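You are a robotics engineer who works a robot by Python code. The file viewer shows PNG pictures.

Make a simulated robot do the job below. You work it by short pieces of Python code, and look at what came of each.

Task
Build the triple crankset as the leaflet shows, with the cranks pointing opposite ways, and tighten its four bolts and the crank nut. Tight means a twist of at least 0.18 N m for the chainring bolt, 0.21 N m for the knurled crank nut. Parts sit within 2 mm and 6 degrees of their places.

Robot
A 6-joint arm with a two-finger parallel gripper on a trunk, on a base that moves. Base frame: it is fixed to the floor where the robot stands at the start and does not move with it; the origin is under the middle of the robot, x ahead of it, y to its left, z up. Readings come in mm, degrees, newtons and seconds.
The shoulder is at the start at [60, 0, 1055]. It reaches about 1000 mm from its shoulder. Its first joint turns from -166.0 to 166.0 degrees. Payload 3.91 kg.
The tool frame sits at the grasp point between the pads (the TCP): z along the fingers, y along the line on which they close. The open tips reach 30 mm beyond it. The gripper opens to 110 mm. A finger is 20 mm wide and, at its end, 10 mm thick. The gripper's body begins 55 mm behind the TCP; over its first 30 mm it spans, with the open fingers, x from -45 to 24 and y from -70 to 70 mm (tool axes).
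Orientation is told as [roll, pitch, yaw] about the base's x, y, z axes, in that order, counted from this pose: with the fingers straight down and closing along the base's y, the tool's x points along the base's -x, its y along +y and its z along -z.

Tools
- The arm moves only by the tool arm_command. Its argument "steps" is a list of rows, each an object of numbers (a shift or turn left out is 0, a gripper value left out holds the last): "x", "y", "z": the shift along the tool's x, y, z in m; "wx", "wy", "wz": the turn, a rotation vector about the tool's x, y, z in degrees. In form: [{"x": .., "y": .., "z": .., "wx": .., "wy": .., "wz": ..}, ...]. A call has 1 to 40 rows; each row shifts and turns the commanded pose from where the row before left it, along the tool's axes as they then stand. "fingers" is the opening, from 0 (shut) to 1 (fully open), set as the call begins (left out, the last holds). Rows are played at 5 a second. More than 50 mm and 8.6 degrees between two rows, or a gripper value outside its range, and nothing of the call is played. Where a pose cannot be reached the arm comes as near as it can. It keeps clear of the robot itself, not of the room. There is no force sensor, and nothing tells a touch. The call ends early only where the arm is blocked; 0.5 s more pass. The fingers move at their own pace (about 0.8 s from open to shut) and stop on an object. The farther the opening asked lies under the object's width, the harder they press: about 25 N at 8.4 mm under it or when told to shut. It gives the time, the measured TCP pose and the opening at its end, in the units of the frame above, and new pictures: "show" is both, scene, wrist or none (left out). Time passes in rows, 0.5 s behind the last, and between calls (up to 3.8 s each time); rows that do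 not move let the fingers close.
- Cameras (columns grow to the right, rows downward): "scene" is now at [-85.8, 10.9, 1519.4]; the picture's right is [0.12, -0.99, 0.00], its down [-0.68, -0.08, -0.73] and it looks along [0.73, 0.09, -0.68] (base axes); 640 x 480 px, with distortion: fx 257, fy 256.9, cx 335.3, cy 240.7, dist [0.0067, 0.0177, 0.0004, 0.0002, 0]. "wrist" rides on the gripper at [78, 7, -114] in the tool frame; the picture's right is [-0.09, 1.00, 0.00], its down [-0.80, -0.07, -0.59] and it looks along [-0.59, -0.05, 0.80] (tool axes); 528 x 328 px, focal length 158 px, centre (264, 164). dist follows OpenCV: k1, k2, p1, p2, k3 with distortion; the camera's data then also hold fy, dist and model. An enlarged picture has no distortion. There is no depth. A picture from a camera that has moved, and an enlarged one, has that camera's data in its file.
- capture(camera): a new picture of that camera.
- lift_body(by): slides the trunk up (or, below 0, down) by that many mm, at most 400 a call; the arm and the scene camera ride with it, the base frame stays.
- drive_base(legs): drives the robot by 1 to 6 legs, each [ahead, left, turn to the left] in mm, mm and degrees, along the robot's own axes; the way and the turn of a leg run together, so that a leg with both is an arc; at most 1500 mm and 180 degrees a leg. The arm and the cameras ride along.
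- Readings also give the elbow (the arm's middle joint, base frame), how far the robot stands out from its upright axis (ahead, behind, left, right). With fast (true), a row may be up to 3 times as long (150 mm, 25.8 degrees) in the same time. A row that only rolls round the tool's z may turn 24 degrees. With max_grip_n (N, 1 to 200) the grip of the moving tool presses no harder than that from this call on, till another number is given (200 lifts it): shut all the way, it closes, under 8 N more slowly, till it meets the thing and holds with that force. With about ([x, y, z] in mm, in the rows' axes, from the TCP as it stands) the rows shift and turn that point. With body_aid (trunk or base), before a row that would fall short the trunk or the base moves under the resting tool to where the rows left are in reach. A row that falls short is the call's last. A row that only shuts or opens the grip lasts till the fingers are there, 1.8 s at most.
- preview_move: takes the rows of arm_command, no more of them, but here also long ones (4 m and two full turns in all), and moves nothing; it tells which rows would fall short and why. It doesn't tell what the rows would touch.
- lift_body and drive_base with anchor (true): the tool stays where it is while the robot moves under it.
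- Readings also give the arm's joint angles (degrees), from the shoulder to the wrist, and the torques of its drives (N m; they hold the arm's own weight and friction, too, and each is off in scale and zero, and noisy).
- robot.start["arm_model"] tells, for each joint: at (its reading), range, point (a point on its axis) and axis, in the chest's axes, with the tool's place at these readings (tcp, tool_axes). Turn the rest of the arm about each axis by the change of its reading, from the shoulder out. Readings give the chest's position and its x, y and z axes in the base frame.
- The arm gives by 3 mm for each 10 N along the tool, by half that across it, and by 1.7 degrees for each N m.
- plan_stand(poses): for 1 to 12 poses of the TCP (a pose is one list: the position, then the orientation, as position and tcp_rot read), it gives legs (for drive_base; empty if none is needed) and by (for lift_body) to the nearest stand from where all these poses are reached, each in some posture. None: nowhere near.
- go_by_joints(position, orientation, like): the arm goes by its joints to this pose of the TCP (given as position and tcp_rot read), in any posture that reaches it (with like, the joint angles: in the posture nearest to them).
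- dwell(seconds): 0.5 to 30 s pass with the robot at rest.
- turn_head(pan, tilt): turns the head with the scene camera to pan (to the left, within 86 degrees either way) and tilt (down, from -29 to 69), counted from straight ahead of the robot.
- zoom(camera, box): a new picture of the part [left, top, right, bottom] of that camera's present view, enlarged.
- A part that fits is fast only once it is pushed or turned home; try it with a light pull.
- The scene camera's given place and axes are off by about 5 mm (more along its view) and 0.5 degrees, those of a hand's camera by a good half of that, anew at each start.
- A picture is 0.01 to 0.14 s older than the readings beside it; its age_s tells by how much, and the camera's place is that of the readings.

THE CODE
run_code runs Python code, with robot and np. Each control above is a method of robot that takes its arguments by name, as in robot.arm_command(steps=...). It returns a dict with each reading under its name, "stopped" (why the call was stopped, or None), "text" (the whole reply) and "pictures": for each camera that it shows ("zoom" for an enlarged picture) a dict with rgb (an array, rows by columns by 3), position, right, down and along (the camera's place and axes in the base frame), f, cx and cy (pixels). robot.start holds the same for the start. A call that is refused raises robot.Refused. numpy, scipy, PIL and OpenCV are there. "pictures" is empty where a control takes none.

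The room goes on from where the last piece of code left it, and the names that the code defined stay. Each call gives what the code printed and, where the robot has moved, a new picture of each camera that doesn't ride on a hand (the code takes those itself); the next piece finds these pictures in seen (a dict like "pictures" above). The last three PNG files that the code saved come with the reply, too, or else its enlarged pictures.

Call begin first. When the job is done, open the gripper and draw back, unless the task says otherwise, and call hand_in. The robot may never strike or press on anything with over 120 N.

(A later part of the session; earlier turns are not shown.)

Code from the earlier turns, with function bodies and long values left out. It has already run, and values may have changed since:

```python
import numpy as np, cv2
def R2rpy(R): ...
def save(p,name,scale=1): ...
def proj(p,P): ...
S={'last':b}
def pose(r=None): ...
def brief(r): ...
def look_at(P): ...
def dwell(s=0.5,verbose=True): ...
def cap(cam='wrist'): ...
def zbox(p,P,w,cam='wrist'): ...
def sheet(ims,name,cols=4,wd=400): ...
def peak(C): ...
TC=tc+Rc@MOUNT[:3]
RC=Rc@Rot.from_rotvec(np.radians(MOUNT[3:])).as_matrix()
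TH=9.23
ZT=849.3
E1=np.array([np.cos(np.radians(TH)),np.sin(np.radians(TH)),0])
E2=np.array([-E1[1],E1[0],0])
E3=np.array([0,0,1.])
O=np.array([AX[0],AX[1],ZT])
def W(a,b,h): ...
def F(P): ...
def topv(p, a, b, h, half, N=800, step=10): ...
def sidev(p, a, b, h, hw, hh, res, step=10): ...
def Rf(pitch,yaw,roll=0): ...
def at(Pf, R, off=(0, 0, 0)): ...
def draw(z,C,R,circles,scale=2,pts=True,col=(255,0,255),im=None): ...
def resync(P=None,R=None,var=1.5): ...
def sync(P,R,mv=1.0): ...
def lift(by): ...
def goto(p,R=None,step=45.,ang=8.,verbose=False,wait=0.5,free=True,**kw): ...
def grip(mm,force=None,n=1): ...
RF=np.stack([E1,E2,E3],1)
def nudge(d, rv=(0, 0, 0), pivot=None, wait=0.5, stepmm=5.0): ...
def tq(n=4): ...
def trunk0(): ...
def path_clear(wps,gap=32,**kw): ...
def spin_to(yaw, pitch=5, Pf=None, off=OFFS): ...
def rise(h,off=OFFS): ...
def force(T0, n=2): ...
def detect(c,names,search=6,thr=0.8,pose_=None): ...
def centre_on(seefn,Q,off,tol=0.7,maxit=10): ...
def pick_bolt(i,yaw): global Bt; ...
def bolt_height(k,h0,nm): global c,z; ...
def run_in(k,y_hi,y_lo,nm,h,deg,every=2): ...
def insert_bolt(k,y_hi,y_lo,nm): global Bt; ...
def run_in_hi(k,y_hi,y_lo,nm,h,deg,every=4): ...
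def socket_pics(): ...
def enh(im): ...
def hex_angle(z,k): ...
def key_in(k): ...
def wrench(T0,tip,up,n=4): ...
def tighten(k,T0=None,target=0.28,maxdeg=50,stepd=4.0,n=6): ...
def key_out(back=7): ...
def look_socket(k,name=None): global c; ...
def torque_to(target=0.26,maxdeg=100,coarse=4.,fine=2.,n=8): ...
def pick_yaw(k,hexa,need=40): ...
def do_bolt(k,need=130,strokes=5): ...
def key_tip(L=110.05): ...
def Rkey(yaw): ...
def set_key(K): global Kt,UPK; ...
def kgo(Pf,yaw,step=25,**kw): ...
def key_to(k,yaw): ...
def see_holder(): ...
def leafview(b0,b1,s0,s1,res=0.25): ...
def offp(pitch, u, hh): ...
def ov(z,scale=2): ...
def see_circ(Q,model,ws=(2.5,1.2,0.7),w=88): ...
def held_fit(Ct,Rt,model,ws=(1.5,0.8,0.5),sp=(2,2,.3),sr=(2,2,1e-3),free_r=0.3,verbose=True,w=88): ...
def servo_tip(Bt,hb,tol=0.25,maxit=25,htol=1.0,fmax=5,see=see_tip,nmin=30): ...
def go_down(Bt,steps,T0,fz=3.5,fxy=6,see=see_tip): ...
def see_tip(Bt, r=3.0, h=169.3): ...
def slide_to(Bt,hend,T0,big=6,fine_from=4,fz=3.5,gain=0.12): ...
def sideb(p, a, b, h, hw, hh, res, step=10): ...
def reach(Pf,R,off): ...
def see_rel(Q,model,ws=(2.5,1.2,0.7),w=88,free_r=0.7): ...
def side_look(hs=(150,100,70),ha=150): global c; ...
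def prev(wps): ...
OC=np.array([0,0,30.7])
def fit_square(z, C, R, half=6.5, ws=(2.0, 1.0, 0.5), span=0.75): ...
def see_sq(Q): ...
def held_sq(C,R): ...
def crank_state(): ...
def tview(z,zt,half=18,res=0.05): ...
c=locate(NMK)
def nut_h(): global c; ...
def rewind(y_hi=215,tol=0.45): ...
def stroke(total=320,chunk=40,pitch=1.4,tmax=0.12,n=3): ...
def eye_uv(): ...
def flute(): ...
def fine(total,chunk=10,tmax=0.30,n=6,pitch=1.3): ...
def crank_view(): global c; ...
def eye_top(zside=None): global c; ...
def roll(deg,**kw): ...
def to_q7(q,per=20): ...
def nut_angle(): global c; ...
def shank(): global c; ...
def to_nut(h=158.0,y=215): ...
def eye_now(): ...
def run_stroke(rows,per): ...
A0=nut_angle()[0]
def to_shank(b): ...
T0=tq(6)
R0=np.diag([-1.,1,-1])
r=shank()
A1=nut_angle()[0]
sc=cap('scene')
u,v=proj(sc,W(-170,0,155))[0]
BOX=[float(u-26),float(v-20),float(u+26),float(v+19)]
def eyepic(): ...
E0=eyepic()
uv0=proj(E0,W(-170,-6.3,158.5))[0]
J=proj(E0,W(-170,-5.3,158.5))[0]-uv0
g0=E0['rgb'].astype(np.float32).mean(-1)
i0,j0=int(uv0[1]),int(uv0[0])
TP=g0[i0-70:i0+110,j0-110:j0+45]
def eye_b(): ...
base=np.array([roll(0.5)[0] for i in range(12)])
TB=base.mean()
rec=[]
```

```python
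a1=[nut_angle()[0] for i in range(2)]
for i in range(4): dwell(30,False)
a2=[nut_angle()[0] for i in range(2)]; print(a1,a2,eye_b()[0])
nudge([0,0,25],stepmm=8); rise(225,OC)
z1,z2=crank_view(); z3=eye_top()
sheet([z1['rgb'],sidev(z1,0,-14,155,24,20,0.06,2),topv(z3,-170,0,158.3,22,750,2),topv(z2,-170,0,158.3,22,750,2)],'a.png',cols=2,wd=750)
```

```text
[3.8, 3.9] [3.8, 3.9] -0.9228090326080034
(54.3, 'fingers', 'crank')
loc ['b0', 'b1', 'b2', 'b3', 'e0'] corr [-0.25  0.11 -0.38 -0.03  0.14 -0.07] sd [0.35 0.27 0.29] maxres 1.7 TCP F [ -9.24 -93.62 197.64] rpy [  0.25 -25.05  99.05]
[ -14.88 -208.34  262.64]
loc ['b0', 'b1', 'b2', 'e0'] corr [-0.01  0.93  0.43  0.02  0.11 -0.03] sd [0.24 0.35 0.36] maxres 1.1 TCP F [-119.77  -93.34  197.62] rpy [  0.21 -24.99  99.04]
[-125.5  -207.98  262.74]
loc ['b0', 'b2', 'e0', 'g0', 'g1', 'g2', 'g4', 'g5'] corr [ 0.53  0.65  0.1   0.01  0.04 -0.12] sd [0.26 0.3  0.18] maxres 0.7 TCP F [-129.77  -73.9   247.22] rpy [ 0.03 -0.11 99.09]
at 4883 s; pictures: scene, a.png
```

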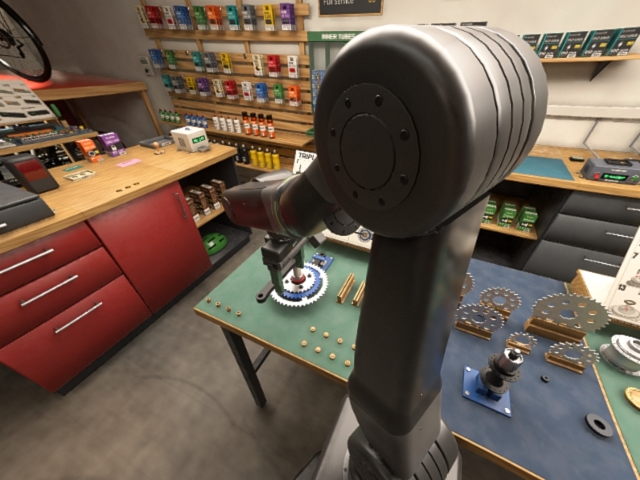

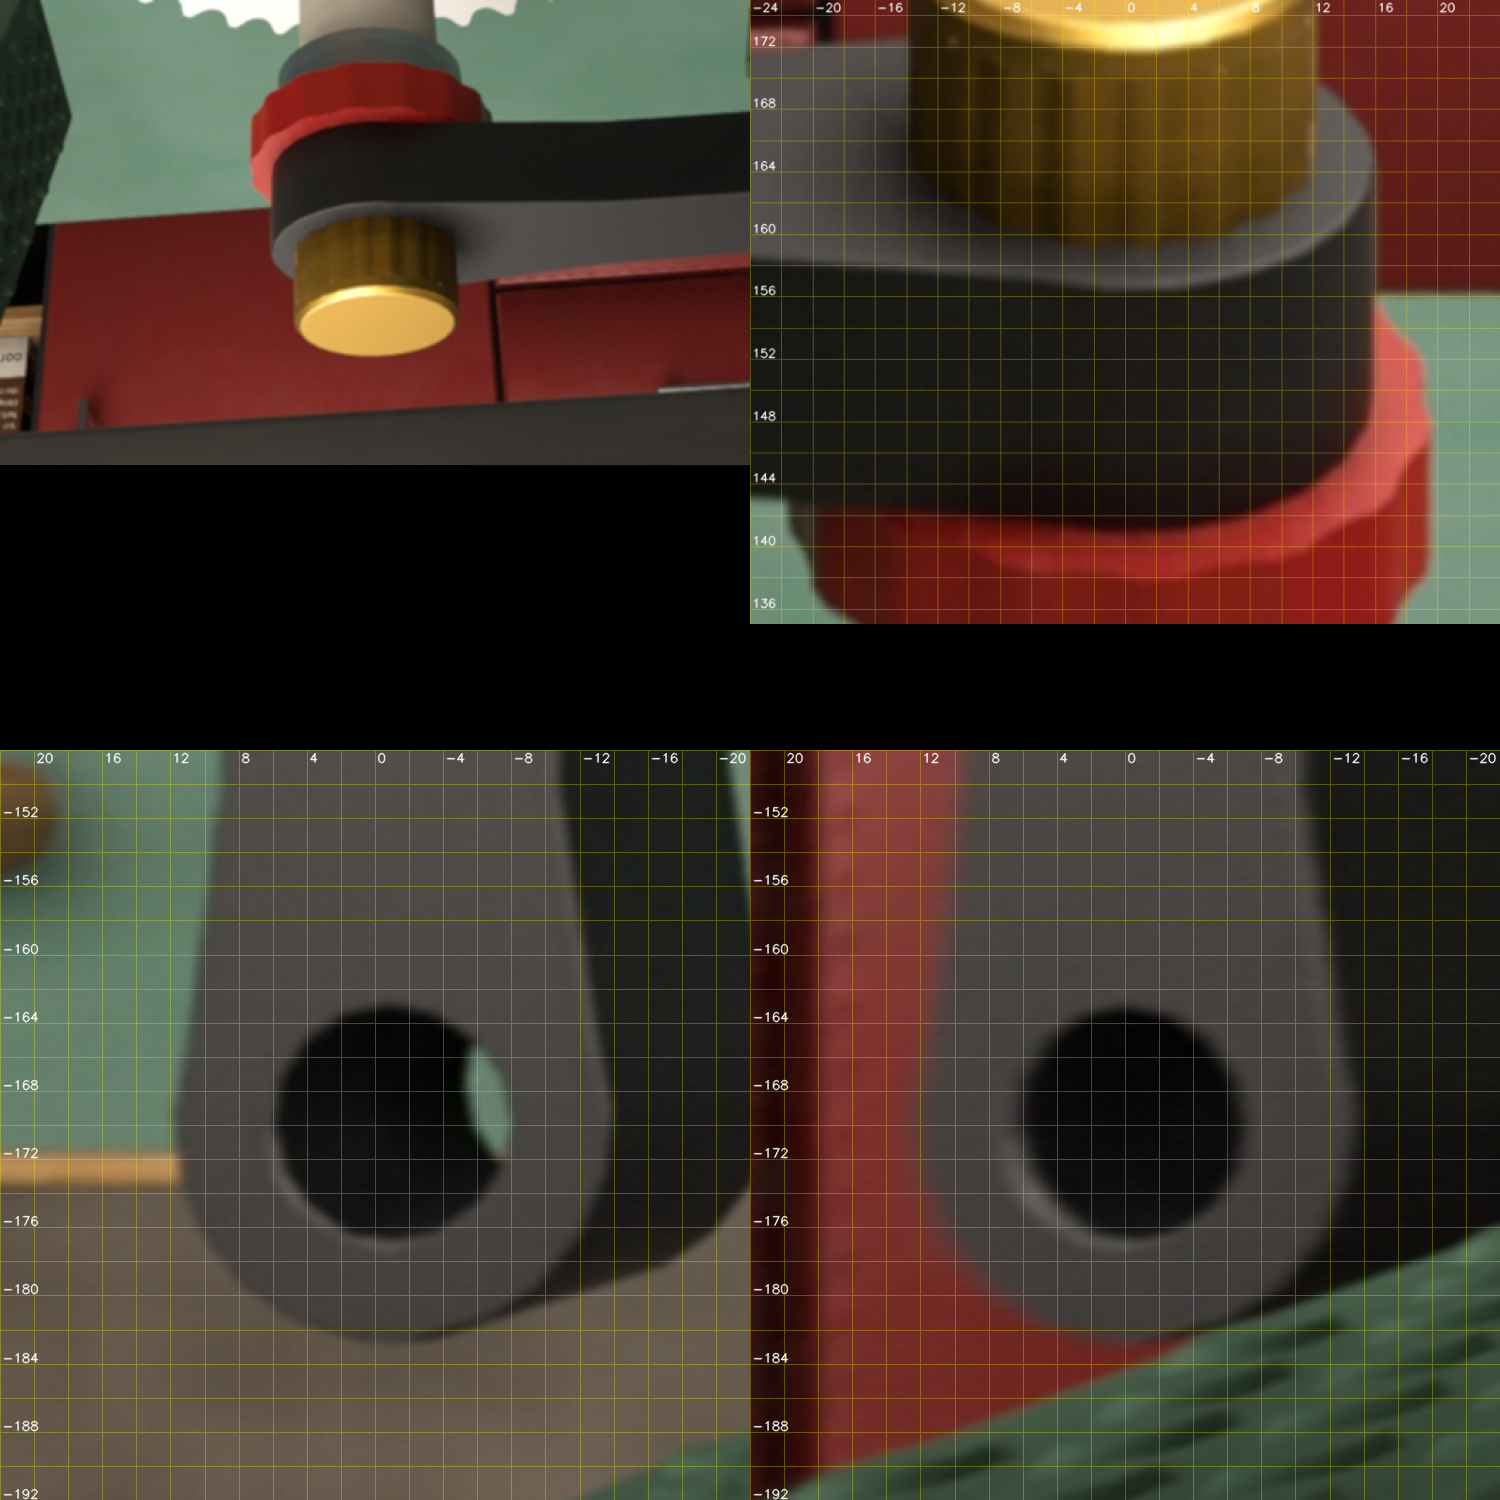

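```python
rise(300,OC); print(grip(110,200))
spin_to(45,pitch=0,Pf=[-60,-250,320],off=OC)
spin_to(0,pitch=0,Pf=[-90,-620,340],off=OC)
sc=look_at(W(30,-50,100)); z1=zbox(sc,W(10,0,110),190,cam='scene'); z2=zbox(sc,W(-20,0,100),100,cam='scene')
save(z1,'a.png',1.7); save(z2,'b.png',1.7); print(brief(S['last']))
```

```text
109.8
t=4892.4 p=[525.6, -324.3, 1216.9] rpy=[0.1, 0.2, 9.2] gap=109.8 q=[29.9, 2.7, 0.0, 89.6, 0.0, 87.9, -30.1] stop=None
at 4892 s; pictures: scene, a.png, b.png
```

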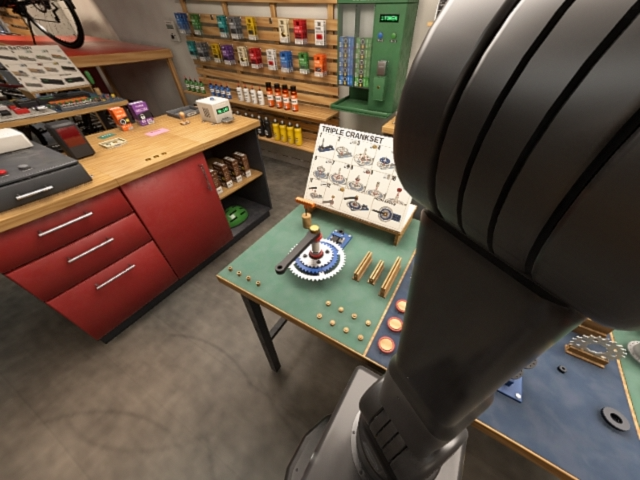

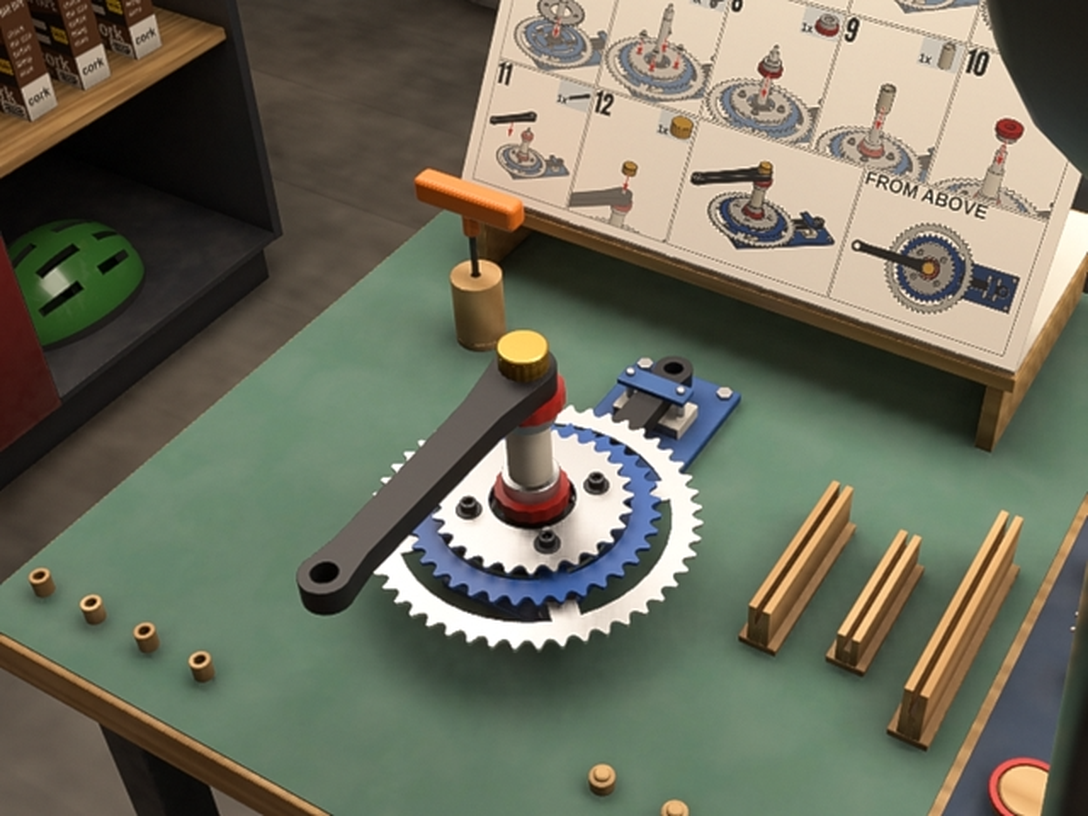

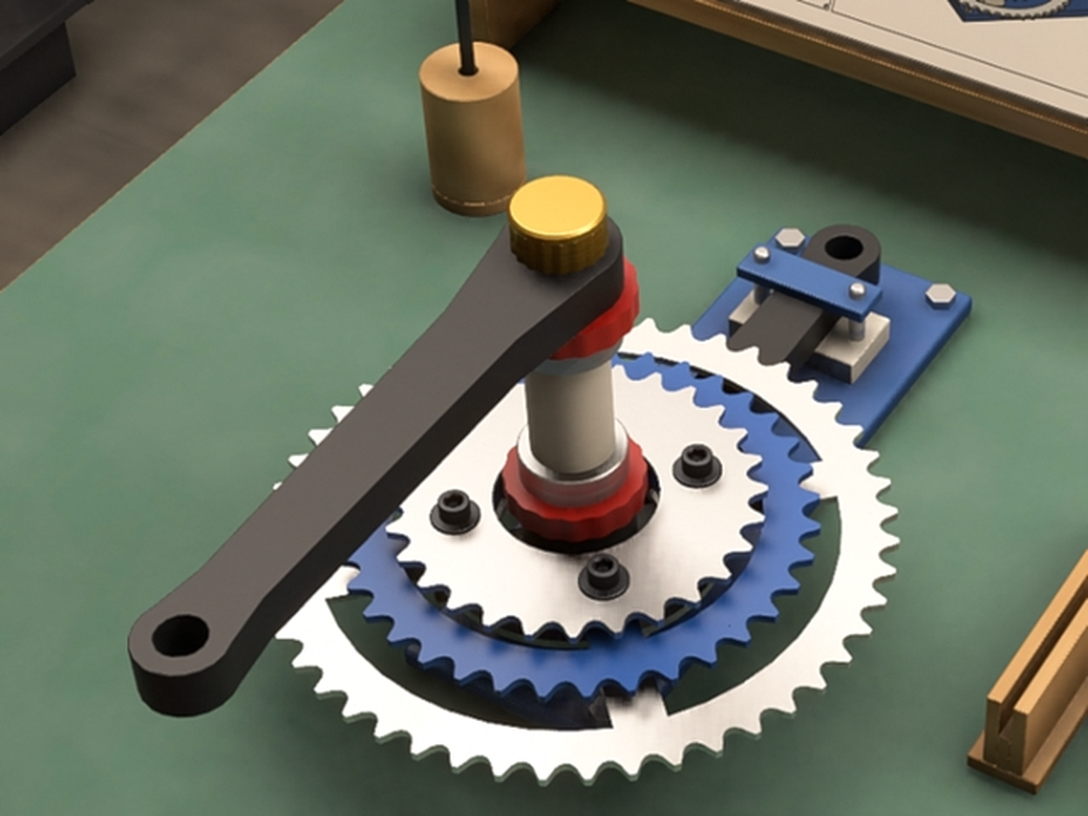

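```python
spin_to(0,pitch=0,Pf=[-110,-230,370],off=OC)
sc=look_at(W(100,-750,40)); z1=zbox(sc,W(80,-720,40),260,cam='scene'); save(z1,'a.png',1.7); print(brief(S['last']))
```

```text
!! None ["out of reach, approached as far as the arm can: row 3 (row 3: the arm would meet the robot's body; short by 31.0 mm and 0.0 degrees)"] t=4893.3 p=[505.3, -225.8, 1225.9] rpy=[0.0, 0.3, 9.2] gap=109.8 q=[12.0, -5.8, 0.0, 95.3, -0.1, 90.7, -12.2] stop=None
Traceback (most recent call last):
  File "code204", line 2, in <module>
    spin_to(0,pitch=0,Pf=[-110,-230,370],off=OC)
    ~~~~~~~^^^^^^^^^^^^^^^^^^^^^^^^^^^^^^^^^^^^^
  File "code53", line 10, in spin_to
    R=Rf(pitch,y0+(yaw-y0)*i/n); goto(at(P0+(P1-P0)*i/n,R,off),R,wait=0.5 if i==n else 0)
                                 ~~~~^^^^^^^^^^^^^^^^^^^^^^^^^^^^^^^^^^^^^^^^^^^^^^^^^^^^
  File "code31", line 29, in goto
    if S['bad']: raise RuntimeError('move fell short')
                 ^^^^^^^^^^^^^^^^^^^^^^^^^^^^^^^^^^^^^
RuntimeError: move fell short
at 4893 s; pictures: scene
```

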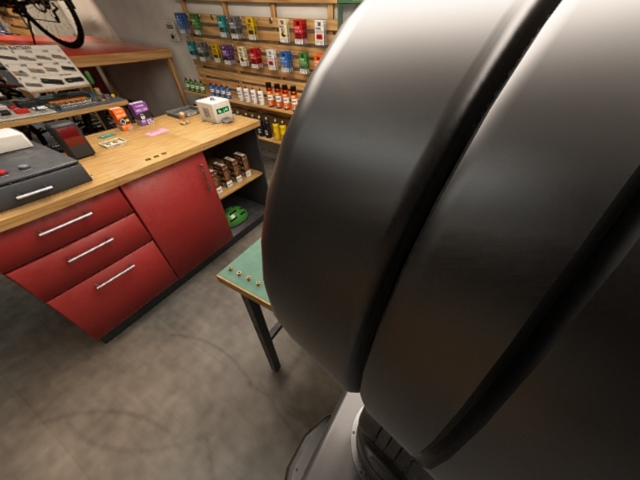

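```python
dwell(0.5,False); resync(); Rz0=Rf(0,0)
wps=[(at([30,-520,330],Rz0,OC),Rz0),(at([30,-230,330],Rz0,OC),Rz0)]
print(prev(wps),path_clear([tuple(S['cmd'][:2])]+wps,gap=110))
for P,R in wps: goto(P,R,step=25)
sc=look_at(W(100,-750,40)); z1=zbox(sc,W(80,-720,40),260,cam='scene'); save(z1,'a.png',1.7); print(brief(S['last']))
```

```text
every row is in reach (151.3, 'fingers', 'chub')
t=4902.2 p=[580.7, 82.4, 1213.7] rpy=[0.1, 0.0, 9.3] gap=109.8 q=[-34.3, 12.5, 0.0, 80.4, 0.1, 87.0, 34.1] stop=None
at 4902 s; pictures: scene, a.png
```

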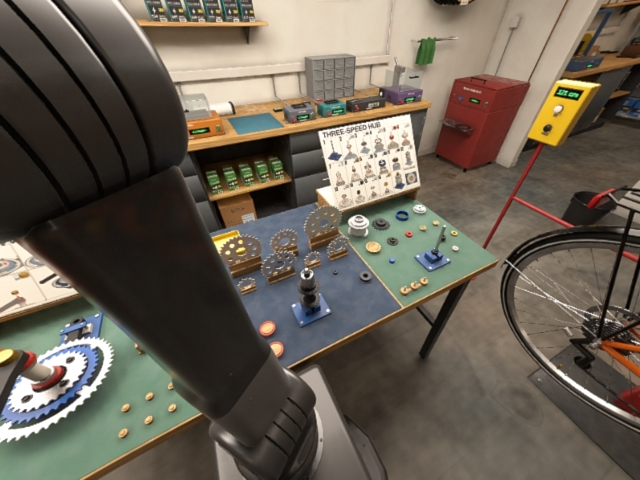

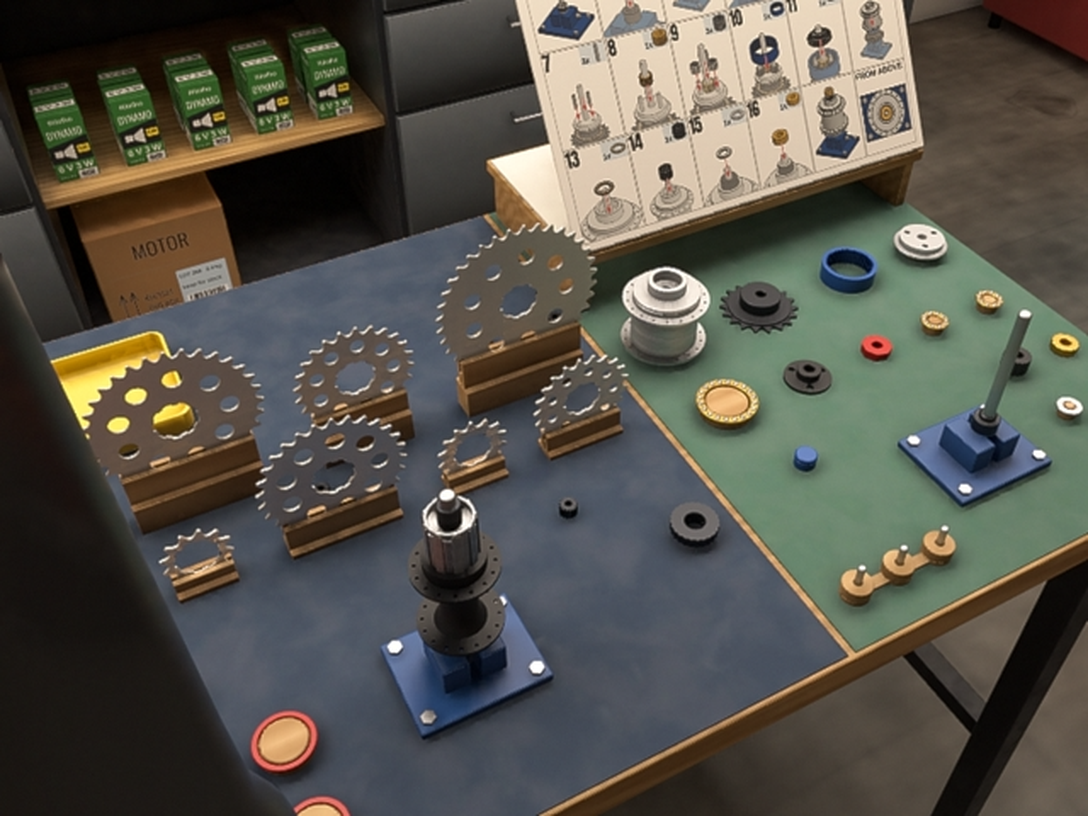

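Request:
hand_in()

```text
Handed in.
```

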